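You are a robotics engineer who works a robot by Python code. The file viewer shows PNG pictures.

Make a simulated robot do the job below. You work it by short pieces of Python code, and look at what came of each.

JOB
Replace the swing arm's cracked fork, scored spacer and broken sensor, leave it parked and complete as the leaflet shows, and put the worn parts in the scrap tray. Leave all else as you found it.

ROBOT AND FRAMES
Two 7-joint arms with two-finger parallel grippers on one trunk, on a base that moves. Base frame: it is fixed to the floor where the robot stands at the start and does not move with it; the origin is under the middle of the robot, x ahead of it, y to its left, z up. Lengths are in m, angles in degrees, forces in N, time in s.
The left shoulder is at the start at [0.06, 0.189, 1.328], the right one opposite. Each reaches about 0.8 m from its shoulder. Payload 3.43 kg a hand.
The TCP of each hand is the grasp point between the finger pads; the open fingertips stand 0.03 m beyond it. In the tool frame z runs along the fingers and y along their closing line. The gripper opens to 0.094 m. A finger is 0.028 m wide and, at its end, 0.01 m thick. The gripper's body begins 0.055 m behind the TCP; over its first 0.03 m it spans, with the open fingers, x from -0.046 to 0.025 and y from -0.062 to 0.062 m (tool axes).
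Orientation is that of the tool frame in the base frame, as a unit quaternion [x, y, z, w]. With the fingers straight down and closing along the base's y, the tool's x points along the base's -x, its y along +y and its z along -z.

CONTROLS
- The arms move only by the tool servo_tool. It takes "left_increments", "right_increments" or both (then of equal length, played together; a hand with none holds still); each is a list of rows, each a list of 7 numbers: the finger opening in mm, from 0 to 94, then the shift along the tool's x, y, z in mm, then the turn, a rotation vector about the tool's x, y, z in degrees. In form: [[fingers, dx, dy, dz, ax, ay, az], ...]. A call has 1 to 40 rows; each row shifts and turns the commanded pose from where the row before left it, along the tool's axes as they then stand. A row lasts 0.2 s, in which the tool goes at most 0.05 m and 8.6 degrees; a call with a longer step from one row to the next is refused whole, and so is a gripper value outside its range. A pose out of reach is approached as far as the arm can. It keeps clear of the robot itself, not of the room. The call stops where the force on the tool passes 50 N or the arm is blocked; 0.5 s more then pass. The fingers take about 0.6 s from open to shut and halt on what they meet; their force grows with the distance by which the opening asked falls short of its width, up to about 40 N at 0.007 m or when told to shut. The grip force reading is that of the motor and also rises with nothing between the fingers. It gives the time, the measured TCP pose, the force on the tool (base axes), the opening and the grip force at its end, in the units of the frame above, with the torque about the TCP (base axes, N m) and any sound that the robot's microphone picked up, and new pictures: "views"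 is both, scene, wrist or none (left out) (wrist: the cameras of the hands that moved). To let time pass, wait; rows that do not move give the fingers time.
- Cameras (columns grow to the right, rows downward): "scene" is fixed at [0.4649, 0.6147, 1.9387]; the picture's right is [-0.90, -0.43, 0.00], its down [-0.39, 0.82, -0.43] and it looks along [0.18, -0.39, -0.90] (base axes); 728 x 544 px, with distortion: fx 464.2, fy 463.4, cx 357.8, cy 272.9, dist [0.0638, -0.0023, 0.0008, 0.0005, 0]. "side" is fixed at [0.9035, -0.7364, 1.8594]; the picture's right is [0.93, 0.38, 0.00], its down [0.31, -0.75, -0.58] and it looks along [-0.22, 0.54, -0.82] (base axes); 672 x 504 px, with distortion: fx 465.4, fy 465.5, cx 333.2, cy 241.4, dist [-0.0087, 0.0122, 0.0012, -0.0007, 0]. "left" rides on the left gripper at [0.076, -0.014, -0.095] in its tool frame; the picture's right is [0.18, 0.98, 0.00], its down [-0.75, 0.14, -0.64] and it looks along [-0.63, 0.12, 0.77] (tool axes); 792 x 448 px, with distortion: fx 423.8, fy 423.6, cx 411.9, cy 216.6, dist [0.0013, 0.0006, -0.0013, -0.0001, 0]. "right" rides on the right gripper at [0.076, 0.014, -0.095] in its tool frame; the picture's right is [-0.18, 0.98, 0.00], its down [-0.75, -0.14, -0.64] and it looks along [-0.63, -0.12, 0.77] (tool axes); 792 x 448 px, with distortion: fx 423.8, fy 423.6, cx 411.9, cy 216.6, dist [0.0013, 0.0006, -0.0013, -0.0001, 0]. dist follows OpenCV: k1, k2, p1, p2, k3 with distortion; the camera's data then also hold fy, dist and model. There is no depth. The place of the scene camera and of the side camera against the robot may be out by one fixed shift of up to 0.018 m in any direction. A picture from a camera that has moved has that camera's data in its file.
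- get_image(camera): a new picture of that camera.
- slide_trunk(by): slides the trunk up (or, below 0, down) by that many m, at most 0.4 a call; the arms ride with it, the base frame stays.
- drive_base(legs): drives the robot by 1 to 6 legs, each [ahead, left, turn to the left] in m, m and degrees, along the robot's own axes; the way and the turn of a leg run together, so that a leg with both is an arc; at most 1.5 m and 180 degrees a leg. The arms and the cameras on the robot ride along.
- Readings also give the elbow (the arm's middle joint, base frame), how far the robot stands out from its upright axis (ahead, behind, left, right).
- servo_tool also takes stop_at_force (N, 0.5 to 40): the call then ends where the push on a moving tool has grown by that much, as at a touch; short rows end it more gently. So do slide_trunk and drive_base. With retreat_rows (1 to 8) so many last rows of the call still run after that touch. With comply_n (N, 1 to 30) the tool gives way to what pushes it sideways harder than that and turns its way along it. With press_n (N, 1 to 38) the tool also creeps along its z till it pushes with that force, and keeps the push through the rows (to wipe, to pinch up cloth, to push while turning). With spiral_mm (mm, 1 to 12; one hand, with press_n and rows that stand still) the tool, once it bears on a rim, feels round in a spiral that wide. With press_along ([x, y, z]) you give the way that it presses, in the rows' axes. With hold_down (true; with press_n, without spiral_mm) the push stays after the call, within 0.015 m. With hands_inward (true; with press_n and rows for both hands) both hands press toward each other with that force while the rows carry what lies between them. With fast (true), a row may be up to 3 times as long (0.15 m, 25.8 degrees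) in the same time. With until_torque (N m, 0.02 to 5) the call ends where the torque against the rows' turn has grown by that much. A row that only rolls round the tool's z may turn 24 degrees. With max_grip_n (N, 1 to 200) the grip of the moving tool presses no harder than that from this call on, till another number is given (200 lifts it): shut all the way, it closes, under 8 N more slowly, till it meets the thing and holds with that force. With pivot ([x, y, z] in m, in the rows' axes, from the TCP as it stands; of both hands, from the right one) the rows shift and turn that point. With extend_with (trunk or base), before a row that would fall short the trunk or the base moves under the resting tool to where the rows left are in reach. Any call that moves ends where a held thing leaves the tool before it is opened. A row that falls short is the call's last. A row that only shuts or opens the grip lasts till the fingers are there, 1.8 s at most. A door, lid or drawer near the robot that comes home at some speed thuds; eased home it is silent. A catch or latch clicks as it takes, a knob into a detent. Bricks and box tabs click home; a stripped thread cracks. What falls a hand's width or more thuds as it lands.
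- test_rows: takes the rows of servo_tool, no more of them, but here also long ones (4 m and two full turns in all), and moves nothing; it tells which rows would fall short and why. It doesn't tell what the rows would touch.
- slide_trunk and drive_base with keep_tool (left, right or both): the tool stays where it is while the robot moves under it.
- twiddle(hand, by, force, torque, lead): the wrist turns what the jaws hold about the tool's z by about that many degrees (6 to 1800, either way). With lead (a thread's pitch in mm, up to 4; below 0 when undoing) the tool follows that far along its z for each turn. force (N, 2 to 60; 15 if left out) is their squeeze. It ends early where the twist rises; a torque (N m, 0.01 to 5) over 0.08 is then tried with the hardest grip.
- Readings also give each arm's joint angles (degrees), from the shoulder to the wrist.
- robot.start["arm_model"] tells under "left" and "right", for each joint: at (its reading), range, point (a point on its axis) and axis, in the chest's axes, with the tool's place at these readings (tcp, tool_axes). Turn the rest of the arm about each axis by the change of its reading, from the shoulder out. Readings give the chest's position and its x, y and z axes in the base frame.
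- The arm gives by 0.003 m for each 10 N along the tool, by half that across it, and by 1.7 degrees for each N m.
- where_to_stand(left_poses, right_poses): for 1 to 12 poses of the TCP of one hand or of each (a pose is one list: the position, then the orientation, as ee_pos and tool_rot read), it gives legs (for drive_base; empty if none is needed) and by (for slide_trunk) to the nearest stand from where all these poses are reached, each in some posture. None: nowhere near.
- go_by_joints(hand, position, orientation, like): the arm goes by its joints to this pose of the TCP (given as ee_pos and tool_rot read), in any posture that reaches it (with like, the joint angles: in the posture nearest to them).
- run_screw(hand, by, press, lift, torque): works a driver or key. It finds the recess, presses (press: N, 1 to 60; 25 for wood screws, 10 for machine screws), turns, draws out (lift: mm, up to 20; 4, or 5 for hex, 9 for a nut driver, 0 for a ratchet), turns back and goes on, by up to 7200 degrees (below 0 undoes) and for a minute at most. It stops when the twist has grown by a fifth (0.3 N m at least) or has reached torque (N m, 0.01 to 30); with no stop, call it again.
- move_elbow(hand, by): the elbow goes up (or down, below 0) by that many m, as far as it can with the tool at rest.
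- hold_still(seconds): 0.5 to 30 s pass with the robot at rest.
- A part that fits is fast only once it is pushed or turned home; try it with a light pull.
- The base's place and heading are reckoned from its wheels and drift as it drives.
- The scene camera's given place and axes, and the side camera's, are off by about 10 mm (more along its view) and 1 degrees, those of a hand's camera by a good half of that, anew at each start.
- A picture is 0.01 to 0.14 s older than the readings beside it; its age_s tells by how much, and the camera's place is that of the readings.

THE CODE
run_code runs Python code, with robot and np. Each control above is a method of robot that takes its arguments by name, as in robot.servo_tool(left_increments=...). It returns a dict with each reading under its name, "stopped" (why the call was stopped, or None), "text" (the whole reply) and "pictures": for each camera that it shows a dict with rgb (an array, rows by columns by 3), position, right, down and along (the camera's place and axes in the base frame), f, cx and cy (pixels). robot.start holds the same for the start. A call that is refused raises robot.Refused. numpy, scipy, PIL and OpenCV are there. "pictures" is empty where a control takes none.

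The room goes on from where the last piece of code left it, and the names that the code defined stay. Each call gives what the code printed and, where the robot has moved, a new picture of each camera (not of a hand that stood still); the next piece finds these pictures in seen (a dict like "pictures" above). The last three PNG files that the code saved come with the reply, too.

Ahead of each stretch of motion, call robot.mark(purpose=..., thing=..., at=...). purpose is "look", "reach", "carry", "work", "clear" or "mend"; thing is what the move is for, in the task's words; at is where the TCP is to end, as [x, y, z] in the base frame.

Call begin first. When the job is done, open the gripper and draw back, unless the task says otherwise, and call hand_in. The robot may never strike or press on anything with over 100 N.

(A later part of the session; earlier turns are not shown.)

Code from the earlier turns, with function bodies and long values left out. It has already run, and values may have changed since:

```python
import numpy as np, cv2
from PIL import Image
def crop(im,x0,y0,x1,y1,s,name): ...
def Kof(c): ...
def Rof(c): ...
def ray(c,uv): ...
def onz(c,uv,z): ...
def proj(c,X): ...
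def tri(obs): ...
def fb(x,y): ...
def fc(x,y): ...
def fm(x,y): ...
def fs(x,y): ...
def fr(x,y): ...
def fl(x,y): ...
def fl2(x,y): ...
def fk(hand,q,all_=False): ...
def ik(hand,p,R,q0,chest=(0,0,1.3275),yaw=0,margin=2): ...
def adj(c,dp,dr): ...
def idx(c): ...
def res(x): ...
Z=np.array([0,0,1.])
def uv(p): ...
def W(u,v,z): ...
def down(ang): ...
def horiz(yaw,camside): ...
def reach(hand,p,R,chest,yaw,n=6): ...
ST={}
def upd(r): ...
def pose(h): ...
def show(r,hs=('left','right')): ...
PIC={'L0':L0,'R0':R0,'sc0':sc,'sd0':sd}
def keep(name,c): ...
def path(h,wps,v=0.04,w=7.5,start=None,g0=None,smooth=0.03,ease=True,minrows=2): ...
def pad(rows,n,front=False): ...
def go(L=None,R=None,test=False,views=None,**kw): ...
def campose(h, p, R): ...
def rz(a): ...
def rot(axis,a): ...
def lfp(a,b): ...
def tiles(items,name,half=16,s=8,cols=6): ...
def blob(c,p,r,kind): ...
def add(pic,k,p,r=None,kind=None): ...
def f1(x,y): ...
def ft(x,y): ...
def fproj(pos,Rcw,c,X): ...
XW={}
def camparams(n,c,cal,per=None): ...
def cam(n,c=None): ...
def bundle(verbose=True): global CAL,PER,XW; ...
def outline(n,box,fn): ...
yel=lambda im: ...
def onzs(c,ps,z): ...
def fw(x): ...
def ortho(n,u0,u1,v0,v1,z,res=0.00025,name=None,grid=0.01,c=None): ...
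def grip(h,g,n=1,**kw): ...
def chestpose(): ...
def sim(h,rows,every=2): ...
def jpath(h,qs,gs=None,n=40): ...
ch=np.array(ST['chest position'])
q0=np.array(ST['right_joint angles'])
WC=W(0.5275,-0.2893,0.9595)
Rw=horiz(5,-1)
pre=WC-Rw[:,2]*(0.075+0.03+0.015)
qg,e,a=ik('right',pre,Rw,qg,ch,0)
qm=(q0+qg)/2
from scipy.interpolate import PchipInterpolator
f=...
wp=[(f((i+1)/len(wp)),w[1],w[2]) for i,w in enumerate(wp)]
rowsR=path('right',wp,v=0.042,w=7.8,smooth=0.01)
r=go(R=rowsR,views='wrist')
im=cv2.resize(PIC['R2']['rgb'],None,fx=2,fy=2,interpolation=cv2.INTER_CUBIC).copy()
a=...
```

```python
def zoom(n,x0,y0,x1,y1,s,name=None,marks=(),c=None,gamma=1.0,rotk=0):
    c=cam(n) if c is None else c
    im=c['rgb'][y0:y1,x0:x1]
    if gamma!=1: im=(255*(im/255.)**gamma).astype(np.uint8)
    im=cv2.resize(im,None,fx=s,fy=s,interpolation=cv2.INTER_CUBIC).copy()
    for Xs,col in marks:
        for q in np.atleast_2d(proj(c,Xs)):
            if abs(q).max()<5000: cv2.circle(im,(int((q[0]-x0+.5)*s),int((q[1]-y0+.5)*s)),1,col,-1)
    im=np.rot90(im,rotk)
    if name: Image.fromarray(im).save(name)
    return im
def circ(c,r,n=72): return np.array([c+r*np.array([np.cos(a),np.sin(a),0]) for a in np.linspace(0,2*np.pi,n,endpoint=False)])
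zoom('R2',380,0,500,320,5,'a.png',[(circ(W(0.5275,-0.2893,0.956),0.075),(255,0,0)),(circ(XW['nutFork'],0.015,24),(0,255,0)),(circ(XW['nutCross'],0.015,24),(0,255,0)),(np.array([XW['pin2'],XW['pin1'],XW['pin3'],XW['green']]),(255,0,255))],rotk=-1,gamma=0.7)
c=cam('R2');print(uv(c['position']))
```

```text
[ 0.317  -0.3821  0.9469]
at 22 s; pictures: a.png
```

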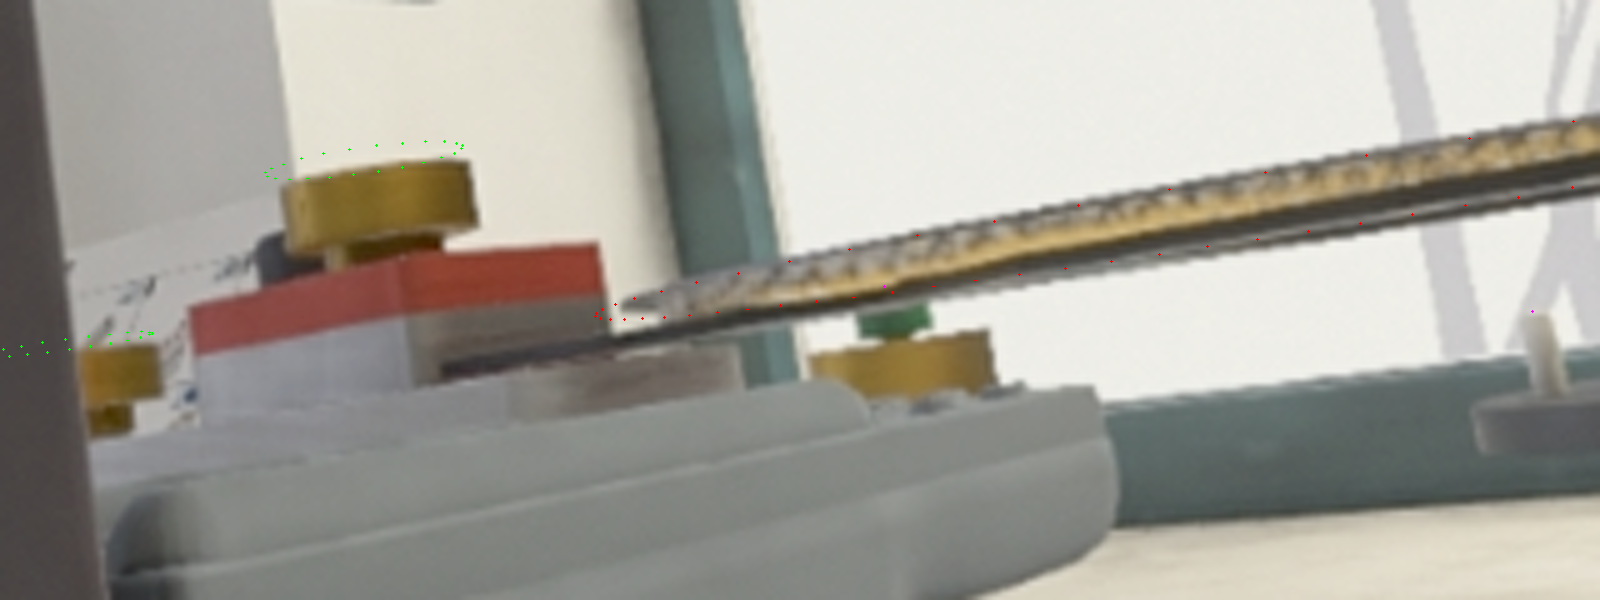

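```python
WC[2]=0.9565
gW=WC-Rw[:,2]*0.083
p,R=pose('right')
rows=path('right',[(gW-Rw[:,2]*0.025,Rw,22),(gW,Rw,14)],v=0.015,smooth=0.005)
robot.mark(purpose='reach',thing='wafer',at=gW.tolist())
r=go(R=rows,views='wrist');keep('R3',r['pictures']['right'])
zoom('R3',330,0,530,330,4,'a.png',[(circ(WC,0.075),(255,0,0))],rotk=-1,gamma=0.7)
```

```text
t 23.8 stopped: None
  right uvz [ 0.4457 -0.2981  0.9582] x [ 0.087 -0.996  0.003] z [0.996 0.087 0.001] F [-0.8, 0.4, -0.4] T [-0.02, -0.01, -0.01] w 0.0139 gf 0.1 q [113.6, 59.5, 67.9, 57.3, -107.4, -88.6, -94.7]
  | right joints allow a turn about the tool's z of: [280.0, -90.0]
at 24 s; pictures: scene, right, side, a.png
```

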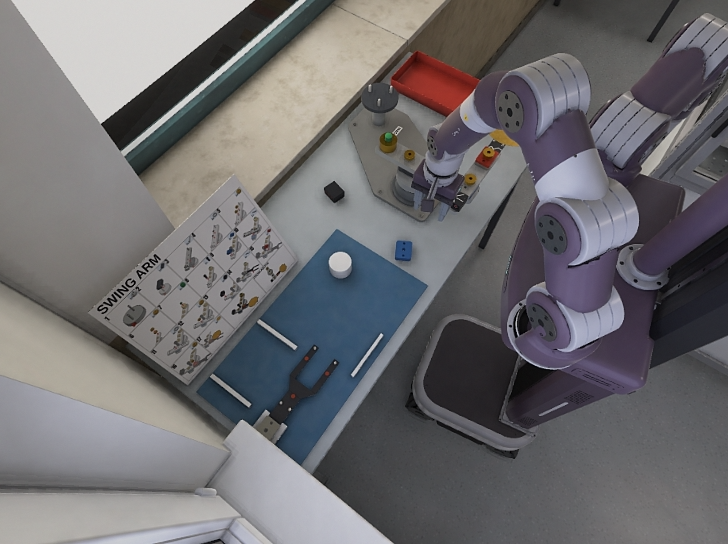

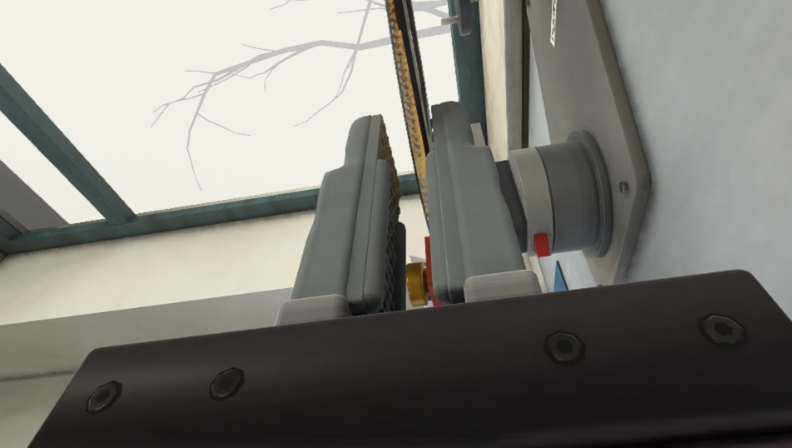

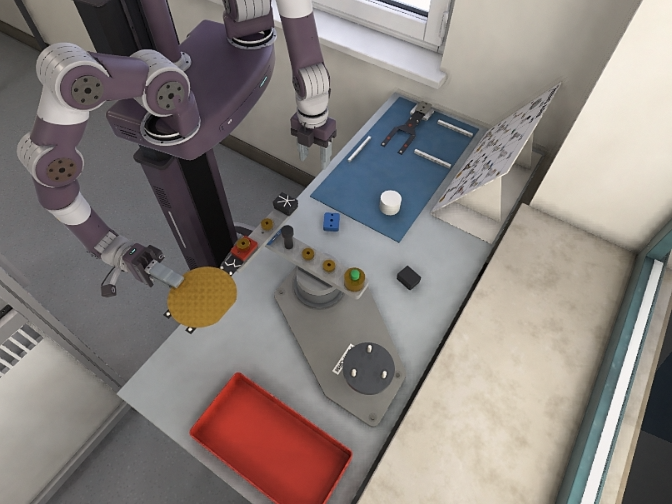

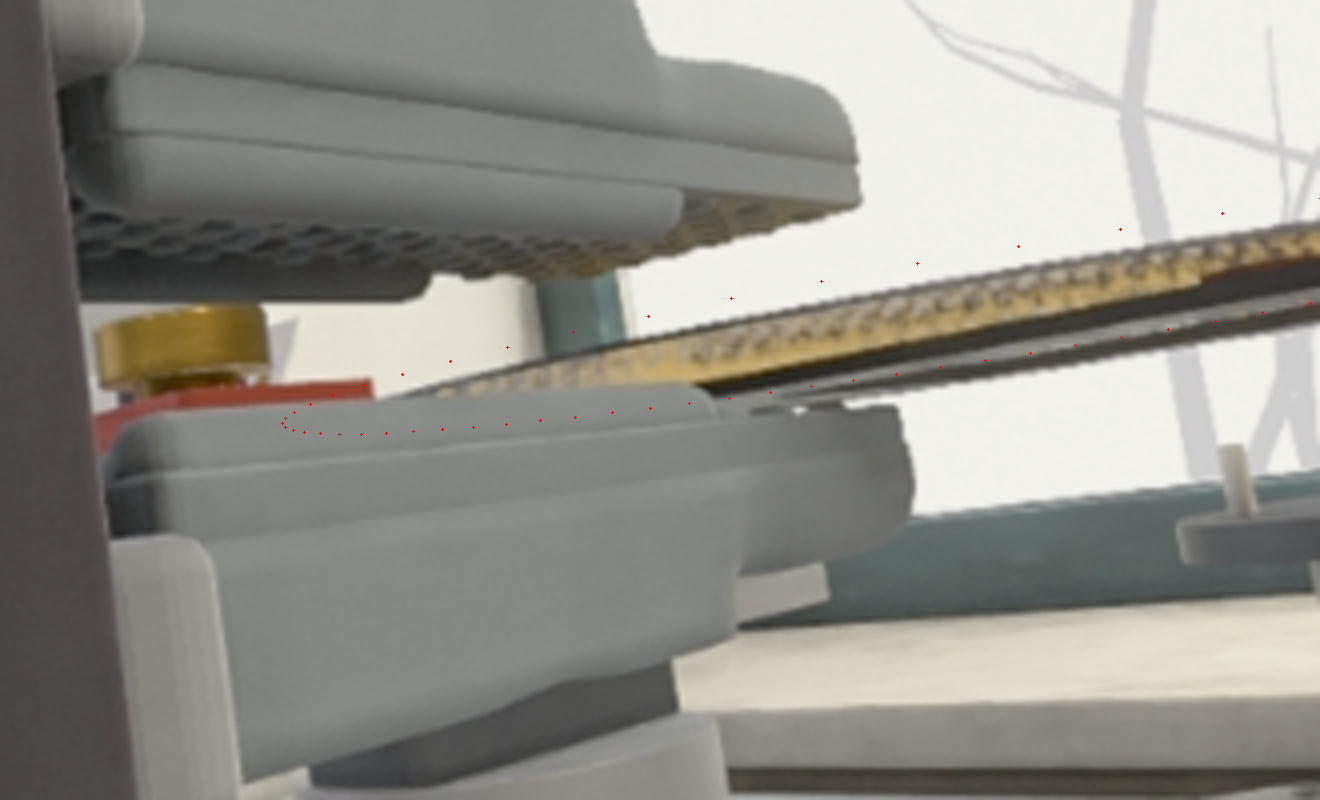

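```python
r=go(R=[[12,0,2.0,0,0,0,0],[10,0,1.0,0,0,0,0],[0,0,0,0,0,0,0]],max_grip_n=14,views='wrist');keep('R4',r['pictures']['right'])
GW=pose('right');QW=list(ST['right_joint angles'])
zoom('R4',330,0,530,330,4,'a.png',rotk=-1,gamma=0.7)
crop(robot.get_image(camera='side')['pictures']['side']['rgb'],130,240,270,350,7,'b.png')
```

```text
t 25.1 stopped: None
  right uvz [ 0.447  -0.2968  0.9548] x [ 0.087 -0.996  0.003] z [0.996 0.087 0.005] F [0.3, -1.0, 3.0] T [0.03, -0.21, -0.03] w 0.0001 gf 21.5 q [113.3, 60.6, 67.5, 56.6, -107.1, -89.1, -94.8]
  | right joints allow a turn about the tool's z of: [280.0, -90.0]
at 25 s; pictures: scene, right, side, a.png, b.png
```

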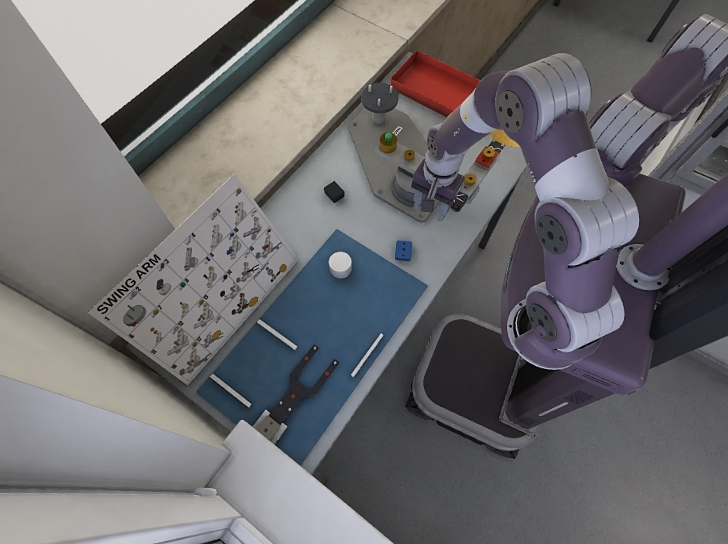

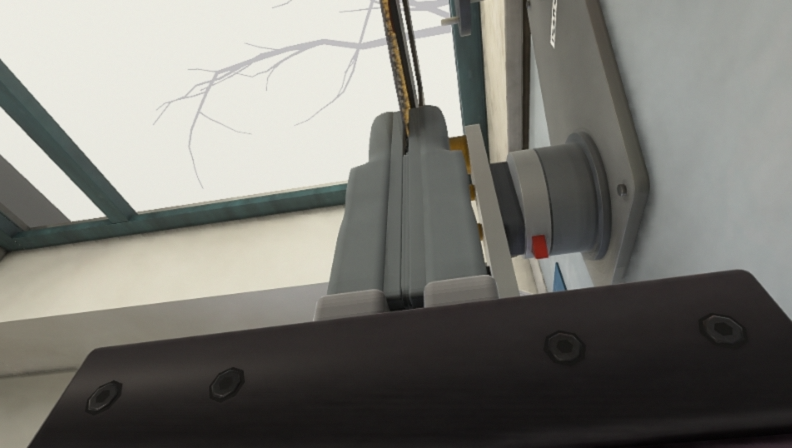

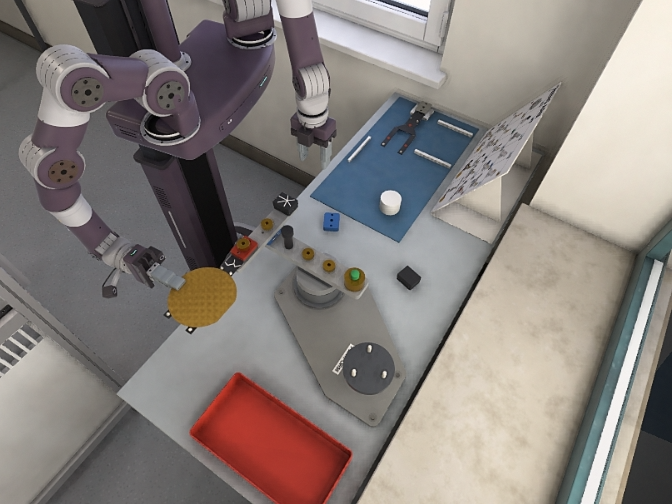

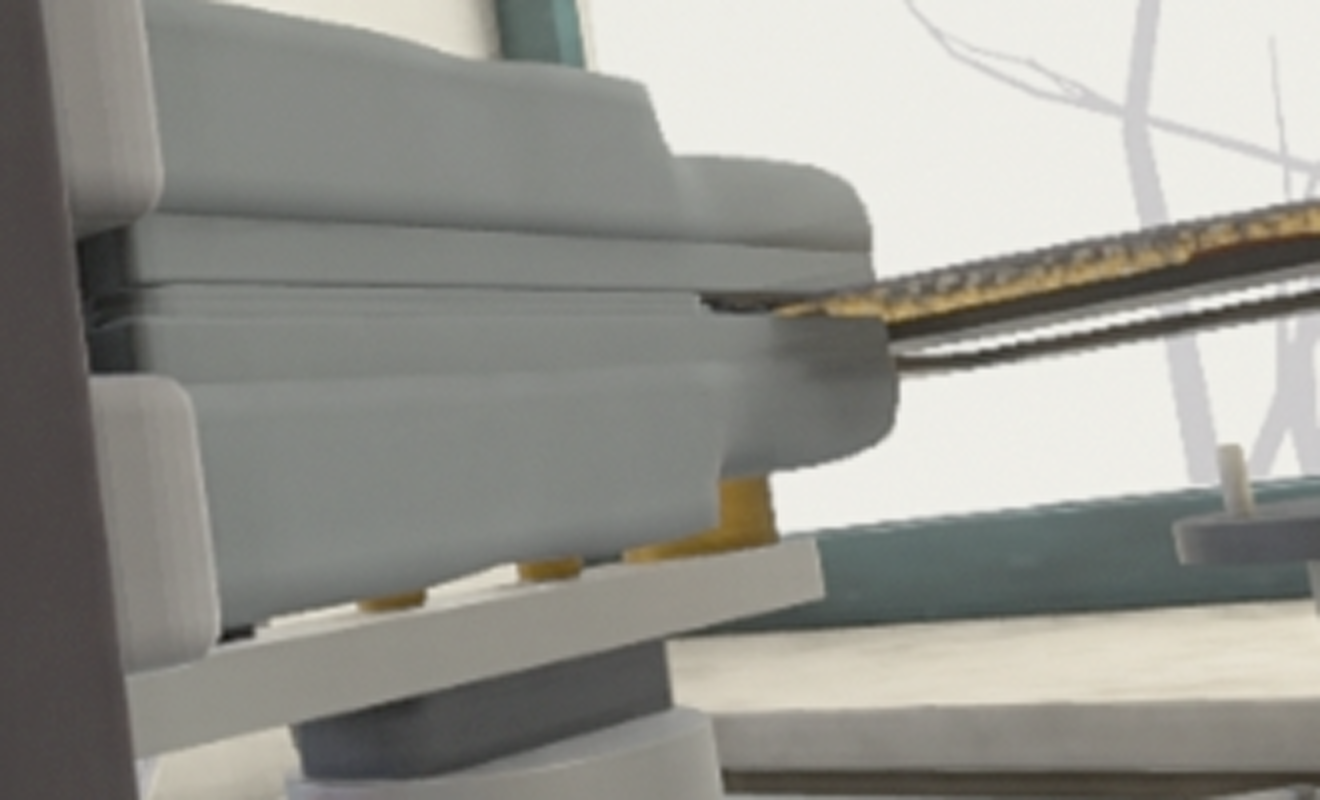

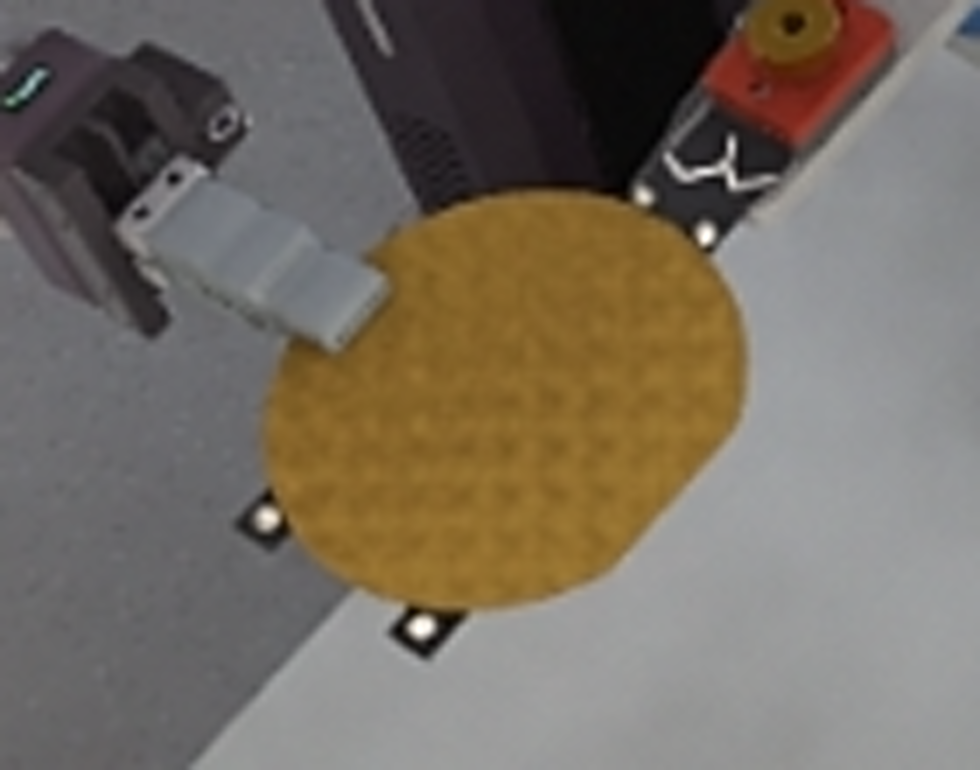

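```python
keep('sd1',robot.get_image(camera='side')['pictures']['side'])
p,R=pose('right')
PC=W(0.908,-0.208,0.937);Rp=horiz(28,-1);gP=PC-Rp[:,2]*0.082
robot.mark(purpose='carry',thing='wafer',at=gP.tolist())
r=go(R=path('right',[(p+Z*0.01,None,None),(p+Z*0.06,None,None)],v=0.02),views='wrist');keep('R5',r['pictures']['right'])
zoom('R5',330,0,530,330,4,'a.png',rotk=-1,gamma=0.7)
p,R=pose('right')
rows=path('right',[(W(0.49,-0.30,1.05),horiz(8,-1),None),(W(0.80,-0.262,1.045),Rp,None),(gP+Z*0.025,Rp,None)],v=0.035,smooth=0.04)
go(R=rows,test=True);sim('right',rows)
```

```text
t 26.4 stopped: None
  right uvz [ 0.4458 -0.2965  1.0139] x [ 0.087 -0.996  0.003] z [0.996 0.087 0.001] F [-0.6, 0.8, 0.2] T [-0.04, 0.02, 0.02] w 0.0001 gf 21.3 q [113.5, 44.4, 71.3, 68.7, -107.3, -88.7, -94.6]
  | right joints allow a turn about the tool's z of: [280.0, -80.0]
15 rows: every row is in reach
0 tcp [ 0.46  -0.298  1.026] wrist [ 0.256 -0.319  1.025] elbow [ 0.258 -0.303  1.298] [ 110.   42.   71.   71. -104.  -89.  -94.] 0.0
2 tcp [ 0.52  -0.296  1.049] wrist [ 0.318 -0.331  1.048] elbow [ 0.315 -0.304  1.32 ] [ 96.  37.  70.  74. -95. -90. -91.] 0.0
4 tcp [ 0.587 -0.288  1.048] wrist [ 0.388 -0.339  1.048] elbow [ 0.373 -0.297  1.317] [ 82.  40.  68.  71. -85. -90. -88.] 0.0
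6 tcp [ 0.655 -0.28   1.047] wrist [ 0.46  -0.345  1.047] elbow [ 0.423 -0.284  1.31 ] [ 70.  44.  63.  65. -78. -88. -82.] 0.0
8 tcp [ 0.722 -0.272  1.046] wrist [ 0.533 -0.352  1.046] elbow [ 0.464 -0.27   1.297] [ 61.  51.  56.  58. -73. -85. -75.] 0.0
10 tcp [ 0.785 -0.263  1.039] wrist [ 0.603 -0.357  1.039] elbow [ 0.498 -0.259  1.27 ] [ 54.  61.  47.  48. -72. -82. -67.] 0.0
12 tcp [ 0.822 -0.252  0.993] wrist [ 0.641 -0.348  0.993] elbow [ 0.515 -0.247  1.212] [ 50.  77.  37.  37. -70. -79. -63.] 0.0
14 tcp [ 0.836 -0.246  0.962] wrist [ 0.655 -0.343  0.962] elbow [ 0.518 -0.239  1.174] [ 48.  88.  30.  30. -69. -77. -61.] 0.0
at 26 s; pictures: scene, right, side, a.png
```

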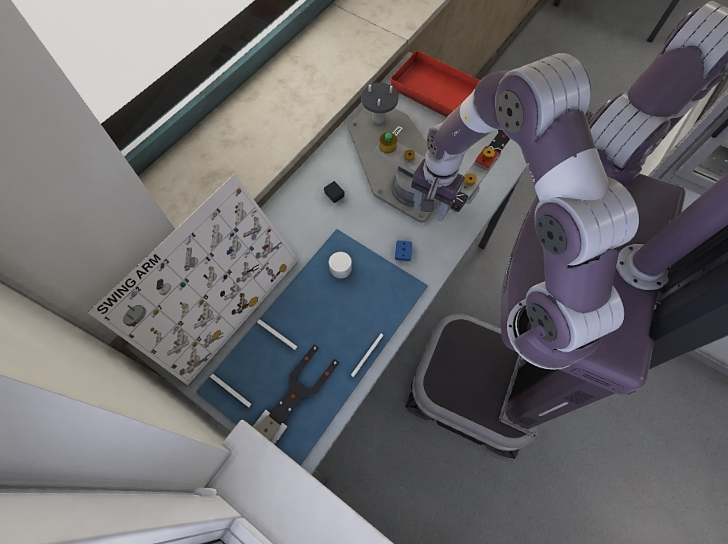

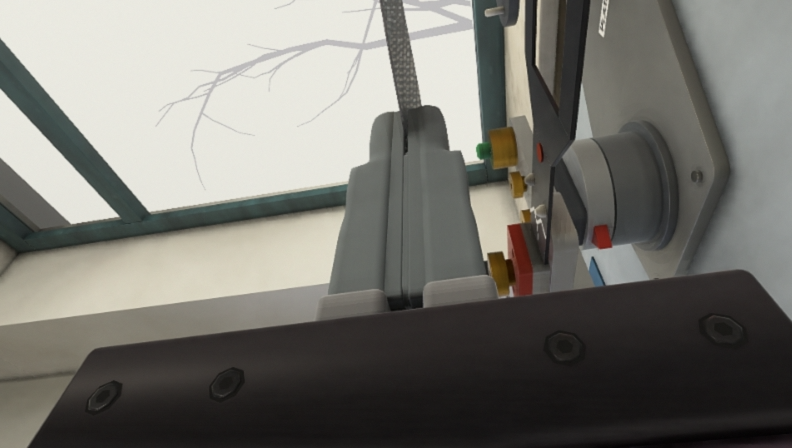

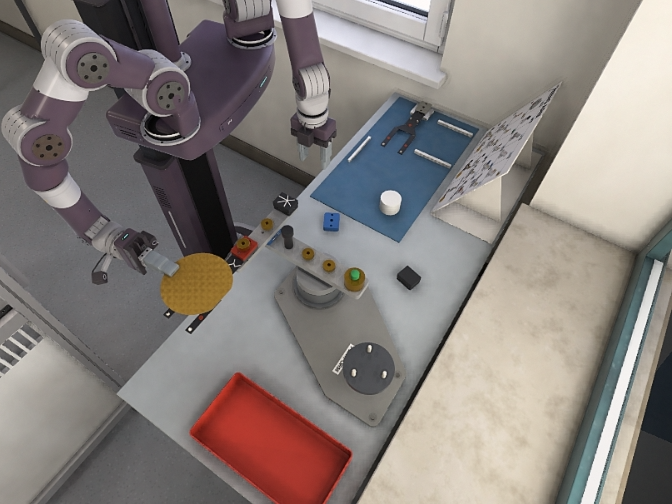

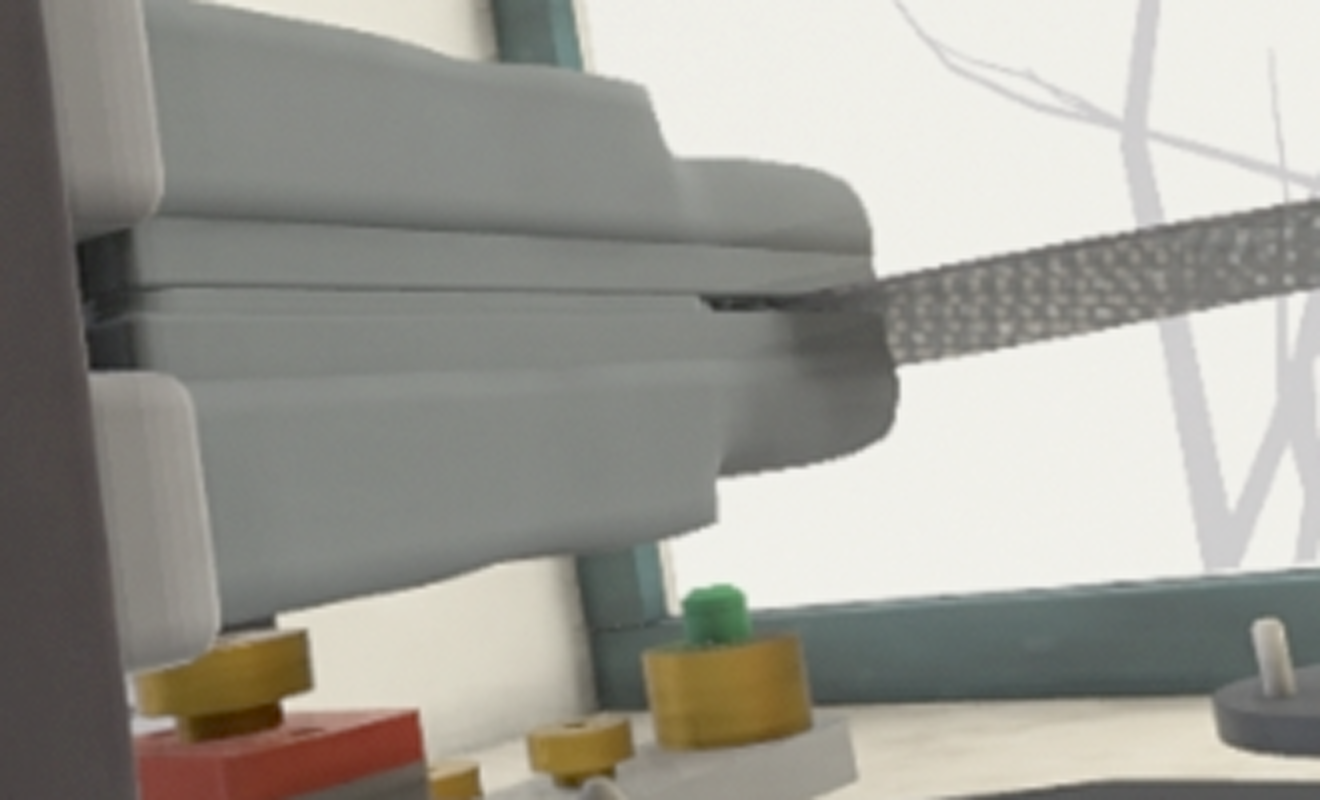

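```python
Rp=horiz(30,-1);gP=PC-Rp[:,2]*0.082
rows=path('right',[(W(0.49,-0.30,1.05),horiz(8,-1),None),(W(0.81,-0.262,1.045),Rp,None),(gP+Z*0.02,Rp,None)],v=0.035,smooth=0.04)
t=go(R=rows,test=True)
if 'every row' in t['text']:
    r=go(R=rows,views='both');keep('R6',r['pictures']['right']);print(ST['right_elbow'],uv(np.array(ST['right_elbow'])))
    keep('sd2',robot.get_image(camera='side')['pictures']['side'])
    zoom('R6',330,0,560,330,4,'a.png',[(np.array([XW['pin2'],XW['pin1'],XW['pin3'],XW['green']]),(255,0,255))],rotk=-1,gamma=0.7)
    zoom('sd2',130,220,430,440,4,'b.png',[(circ(PC+Z*0.02,0.075),(255,0,0))])
```

```text
15 rows: every row is in reach
t 30.4 stopped: None
  right uvz [ 0.838  -0.2491  0.9552] x [ 0.501 -0.866  0.001] z [ 0.866  0.501 -0.001] F [0.2, -0.2, -0.6] T [0.01, 0.02, 0.01] w 0.0001 gf 21.5 q [49.2, 92.1, 27.1, 26.2, -71.9, -77.7, -57.5]
  | right joints allow a turn about the tool's z of: [230.0, -120.0]
[0.4605, -0.3318, 1.1625] [ 0.5158 -0.2369  1.1625]
at 30 s; pictures: scene, right, side, a.png, b.png
```

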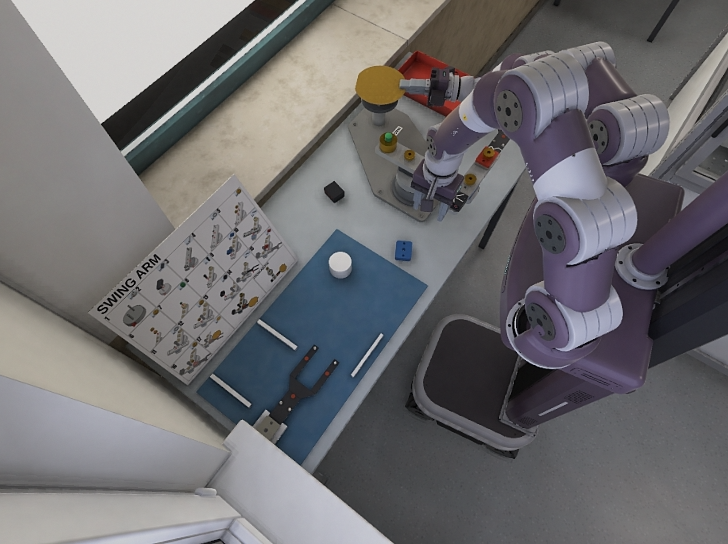

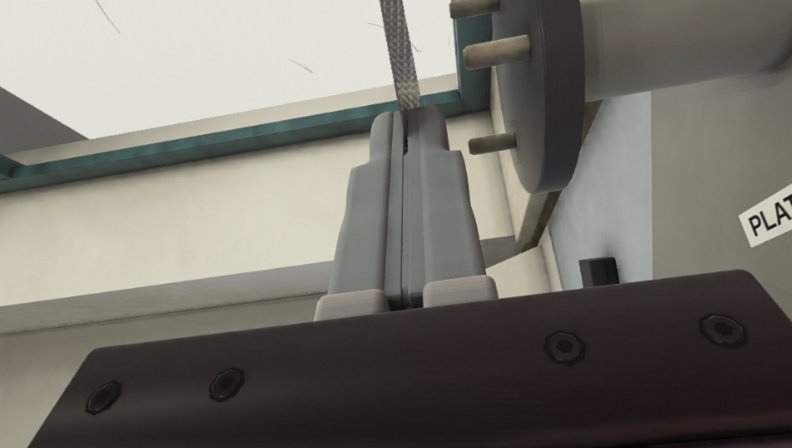

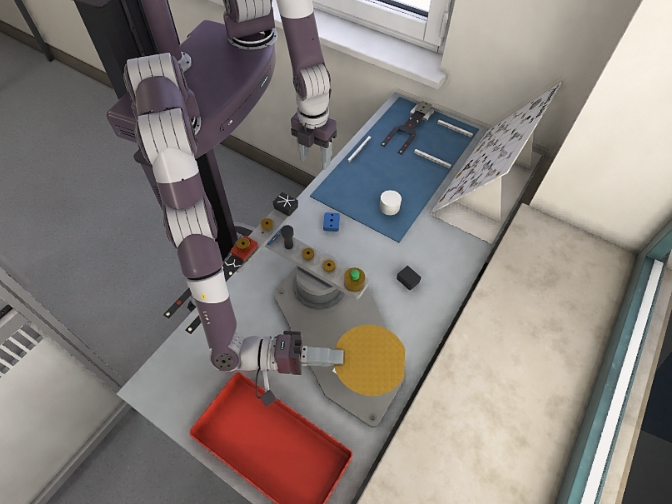

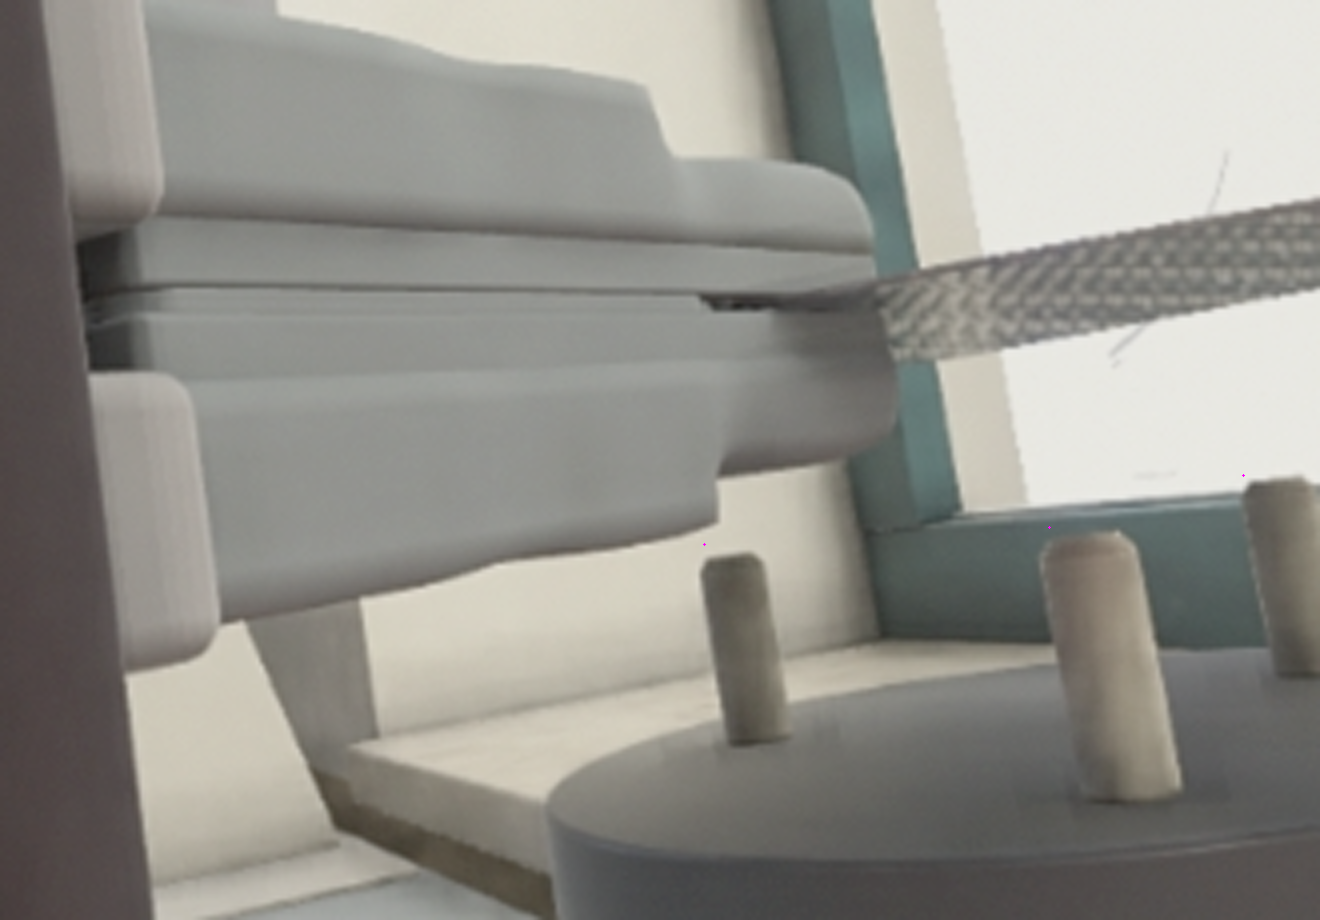

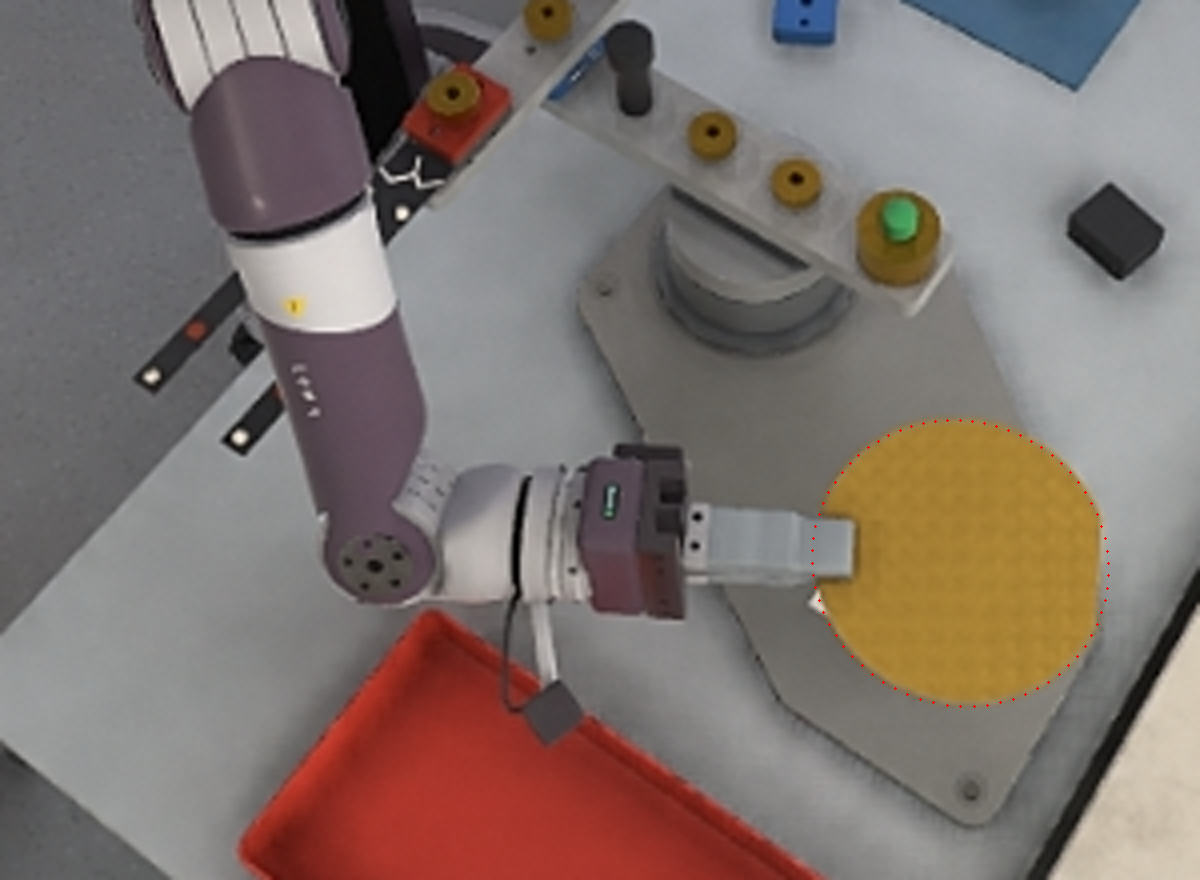

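```python
p,R=pose('right');ch=np.array(ST['chest position'])
q,e,a=ik('right',p-Z*0.022,R,np.array(ST['right_joint angles']),ch,0);pp=fk('right',q,True)[2]+ch
seg=[pp[5]+(pp[4]-pp[5])*t for t in np.linspace(0,1,30)]
fp=[W(0.568,v,0.957) for v in np.linspace(-0.37,-0.26,12)]
d=min(np.linalg.norm(a-b) for a in seg for b in fp);print('forearm axis to fork',d,q)
if d>0.06:
    dn=R.T@(-Z)
    rows=[[0]+list(dn*x)+[0,0,0] for x in [5,5,4,2,1.5,1.5,1,1,1,1]]
    r=go(R=rows,stop_at_force=2,views='wrist');keep('R7',r['pictures']['right'])
    zoom('R7',330,0,560,330,4,'a.png',rotk=-1,gamma=0.7)
```

```text
forearm axis to fork 0.06771550577005529 [ 48.9155 101.9093  19.6399  21.6241 -72.023  -76.843  -55.2458]
t 32.9 stopped: None
  right uvz [ 0.8378 -0.2496  0.9342] x [ 0.502 -0.865  0.003] z [ 0.865  0.502 -0.001] F [-1.1, -0.1, 0.1] T [-0.04, 0.01, -0.05] w 0.0001 gf 21.2 q [49.3, 100.2, 21.3, 22.1, -72.3, -77.3, -55.8]
  | right joints allow a turn about the tool's z of: [230.0, -120.0]
at 33 s; pictures: scene, right, side, a.png
```

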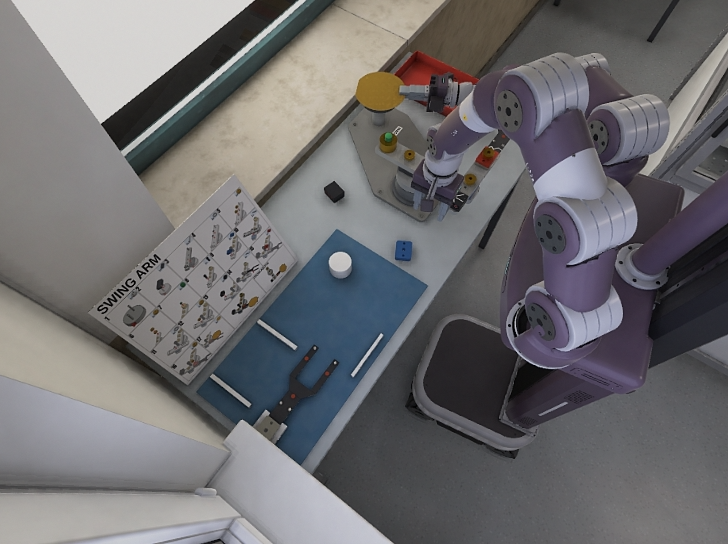

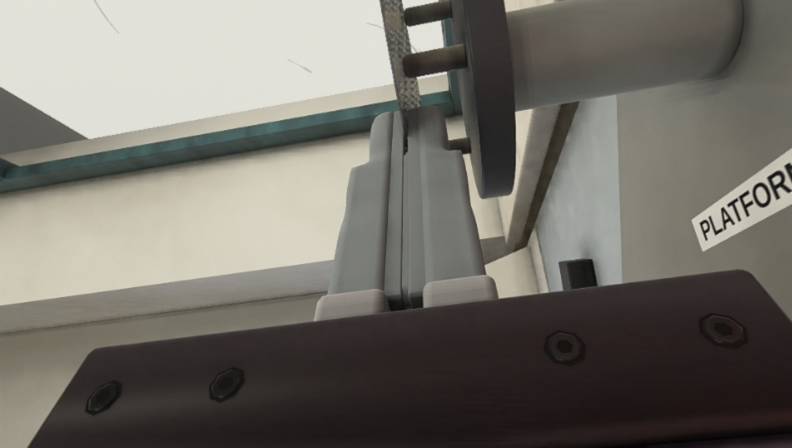

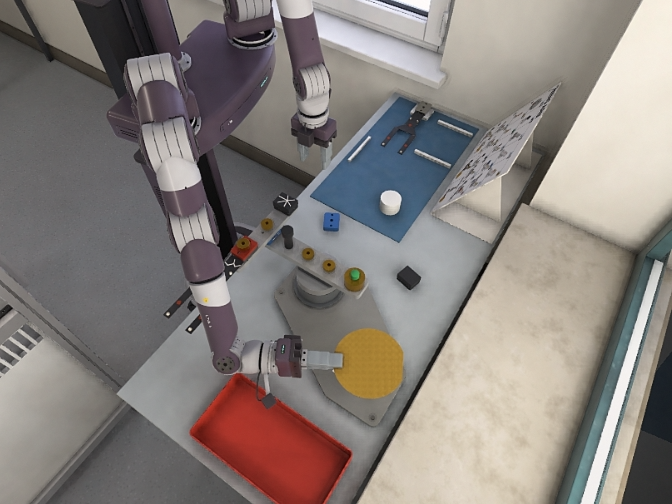

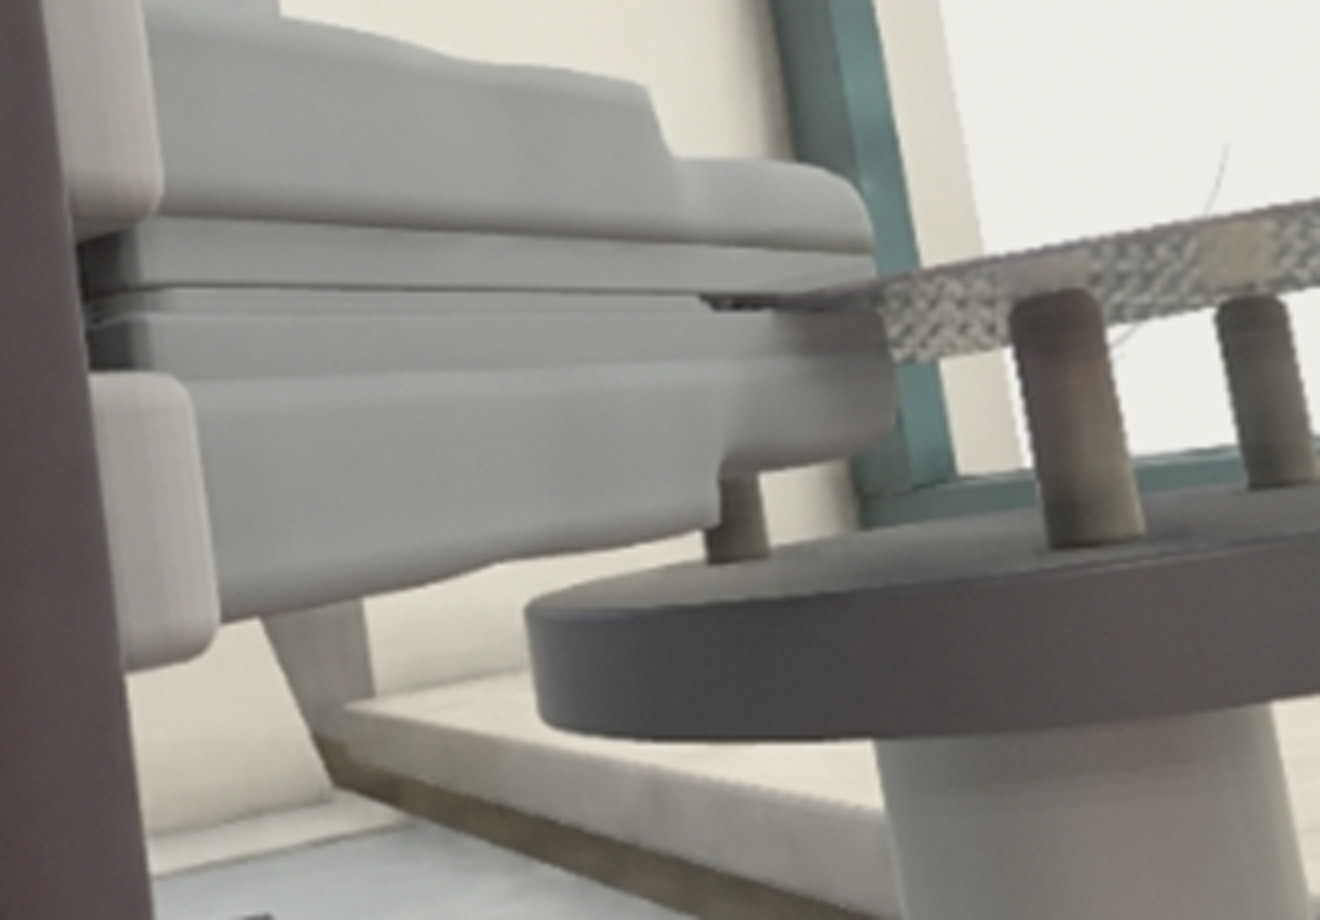

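```python
GP=pose('right');QP=list(ST['right_joint angles'])
p,R=pose('right');ch=np.array(ST['chest position'])
p1=p+W(-0.022,-0.028,0);p2=p1+W(-0.012,-0.004,0.06)
wait=W(0.60,-0.39,1.08);Rwait=down(150)
q2,e,a=ik('right',p2,R,np.array(QP),ch,0);qw,e2,a2=ik('right',wait,Rwait,np.array([55,40,30,80,0,30,-20.]),ch,0);print(q2,e,qw,e2)
qm=(q2+qw)/2;qm[4]=-18;qm[5]=-30
f=PchipInterpolator([0,.5,1],np.array([q2,qm,qw]));fp_=PchipInterpolator([0,.35,.7,1],np.array([p2,W(0.78,-0.33,1.04),W(0.69,-0.38,1.07),wait]))
wp=[(p1,R,12),(p2,R,14)]+[(fp_(s),fk('right',f(s))[1],14+44*s) for s in np.linspace(0,1,21)[1:-1]]+[(wait,Rwait,58)]
rows=[[12,0,0,0,0,0,0]]+path('right',wp[:1],g0=12,v=0.014,ease=False)+path('right',wp[1:],start=(p1,R),g0=12,v=0.04,w=7.8,smooth=0.015)
t=go(R=rows,test=True);sim('right',rows)
```

```text
[ 54.7583  79.8743  33.2937  35.6982 -76.1109 -81.5912 -59.9906] 0.0001424618658247621 [ 57.6109  32.6018  24.8937  80.8928  -0.0778  41.656  -16.4558] 2.2944515399571504e-05
29 rows: right hand would fall short: row 25, 26, 27, 28 (row 25: the arm can't take that pose from this posture; short by 0.012 m and 7.0 degrees; another posture of the arm reaches the last pose; with extend_with the robot looks for a place from which the rows are in reach)
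0 tcp [ 0.838 -0.25   0.934] wrist [ 0.661 -0.353  0.934] elbow [ 0.51  -0.235  1.129] [ 49. 102.  20.  21. -72. -77. -55.] 0.0
2 tcp [ 0.823 -0.268  0.934] wrist [ 0.646 -0.371  0.934] elbow [ 0.501 -0.246  1.129] [ 52. 102.  20.  21. -75. -79. -55.] 0.0
4 tcp [ 0.812 -0.279  0.955] wrist [ 0.634 -0.382  0.955] elbow [ 0.501 -0.259  1.159] [ 54.  93.  26.  27. -76. -80. -57.] 0.0
6 tcp [ 0.804 -0.287  1.   ] wrist [ 0.616 -0.368  0.999] elbow [ 0.503 -0.263  1.225] [ 54.  74.  39.  40. -69. -80. -63.] 0.0
8 tcp [ 0.802 -0.298  1.012] wrist [ 0.6   -0.332  1.013] elbow [ 0.506 -0.251  1.256] [ 52.  64.  47.  50. -52. -77. -66.] 0.0
10 tcp [ 0.796 -0.31   1.023] wrist [ 0.591 -0.297  1.031] elbow [ 0.51  -0.234  1.284] [ 49.  55.  52.  58. -35. -75. -66.] 0.0
12 tcp [ 0.787 -0.321  1.033] wrist [ 0.591 -0.268  1.056] elbow [ 0.515 -0.216  1.313] [ 45.  48.  55.  65. -20. -72. -63.] 0.0
14 tcp [ 0.776 -0.334  1.043] wrist [ 0.596 -0.248  1.088] elbow [ 0.516 -0.201  1.345] [ 42.  41.  55.  72.  -6. -65. -58.] 0.0
16 tcp [ 0.757 -0.349  1.052] wrist [ 0.598 -0.244  1.127] elbow [ 0.51  -0.193  1.38 ] [ 41.  34.  53.  79.   4. -54. -53.] 0.0
18 tcp [ 0.729 -0.365  1.061] wrist [ 0.594 -0.255  1.17 ] elbow [ 0.494 -0.193  1.416] [ 43.  27.  50.  84.  10. -40. -49.] 0.0
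20 tcp [ 0.699 -0.377  1.068] wrist [ 0.592 -0.275  1.209] elbow [ 0.479 -0.196  1.445] [ 46.  24.  45.  88.  16. -24. -47.] 0.0
22 tcp [ 0.672 -0.383  1.073] wrist [ 0.593 -0.3    1.243] elbow [ 0.473 -0.207  1.469] [ 49.  27.  31.  95.  34.  -9. -58.] 0.0
24 tcp [ 0.644 -0.388  1.077] wrist [ 0.595 -0.328  1.266] elbow [ 0.476 -0.225  1.489] [  52.   48.  -12.  116.  150.   -7. -170.] 1.4
26 tcp [ 0.615 -0.39   1.079] wrist [ 0.604 -0.336  1.274] elbow [ 0.476 -0.225  1.488] [  52.   48.  -12.  113.  157.  -22. -170.] 8.3
28 tcp [ 0.6  -0.39  1.08] wrist [ 0.612 -0.345  1.277] elbow [ 0.478 -0.228  1.484] [  52.   49.  -12.  110.  161.  -30. -170.] 10.7
at 33 s; pictures: scene, side
```

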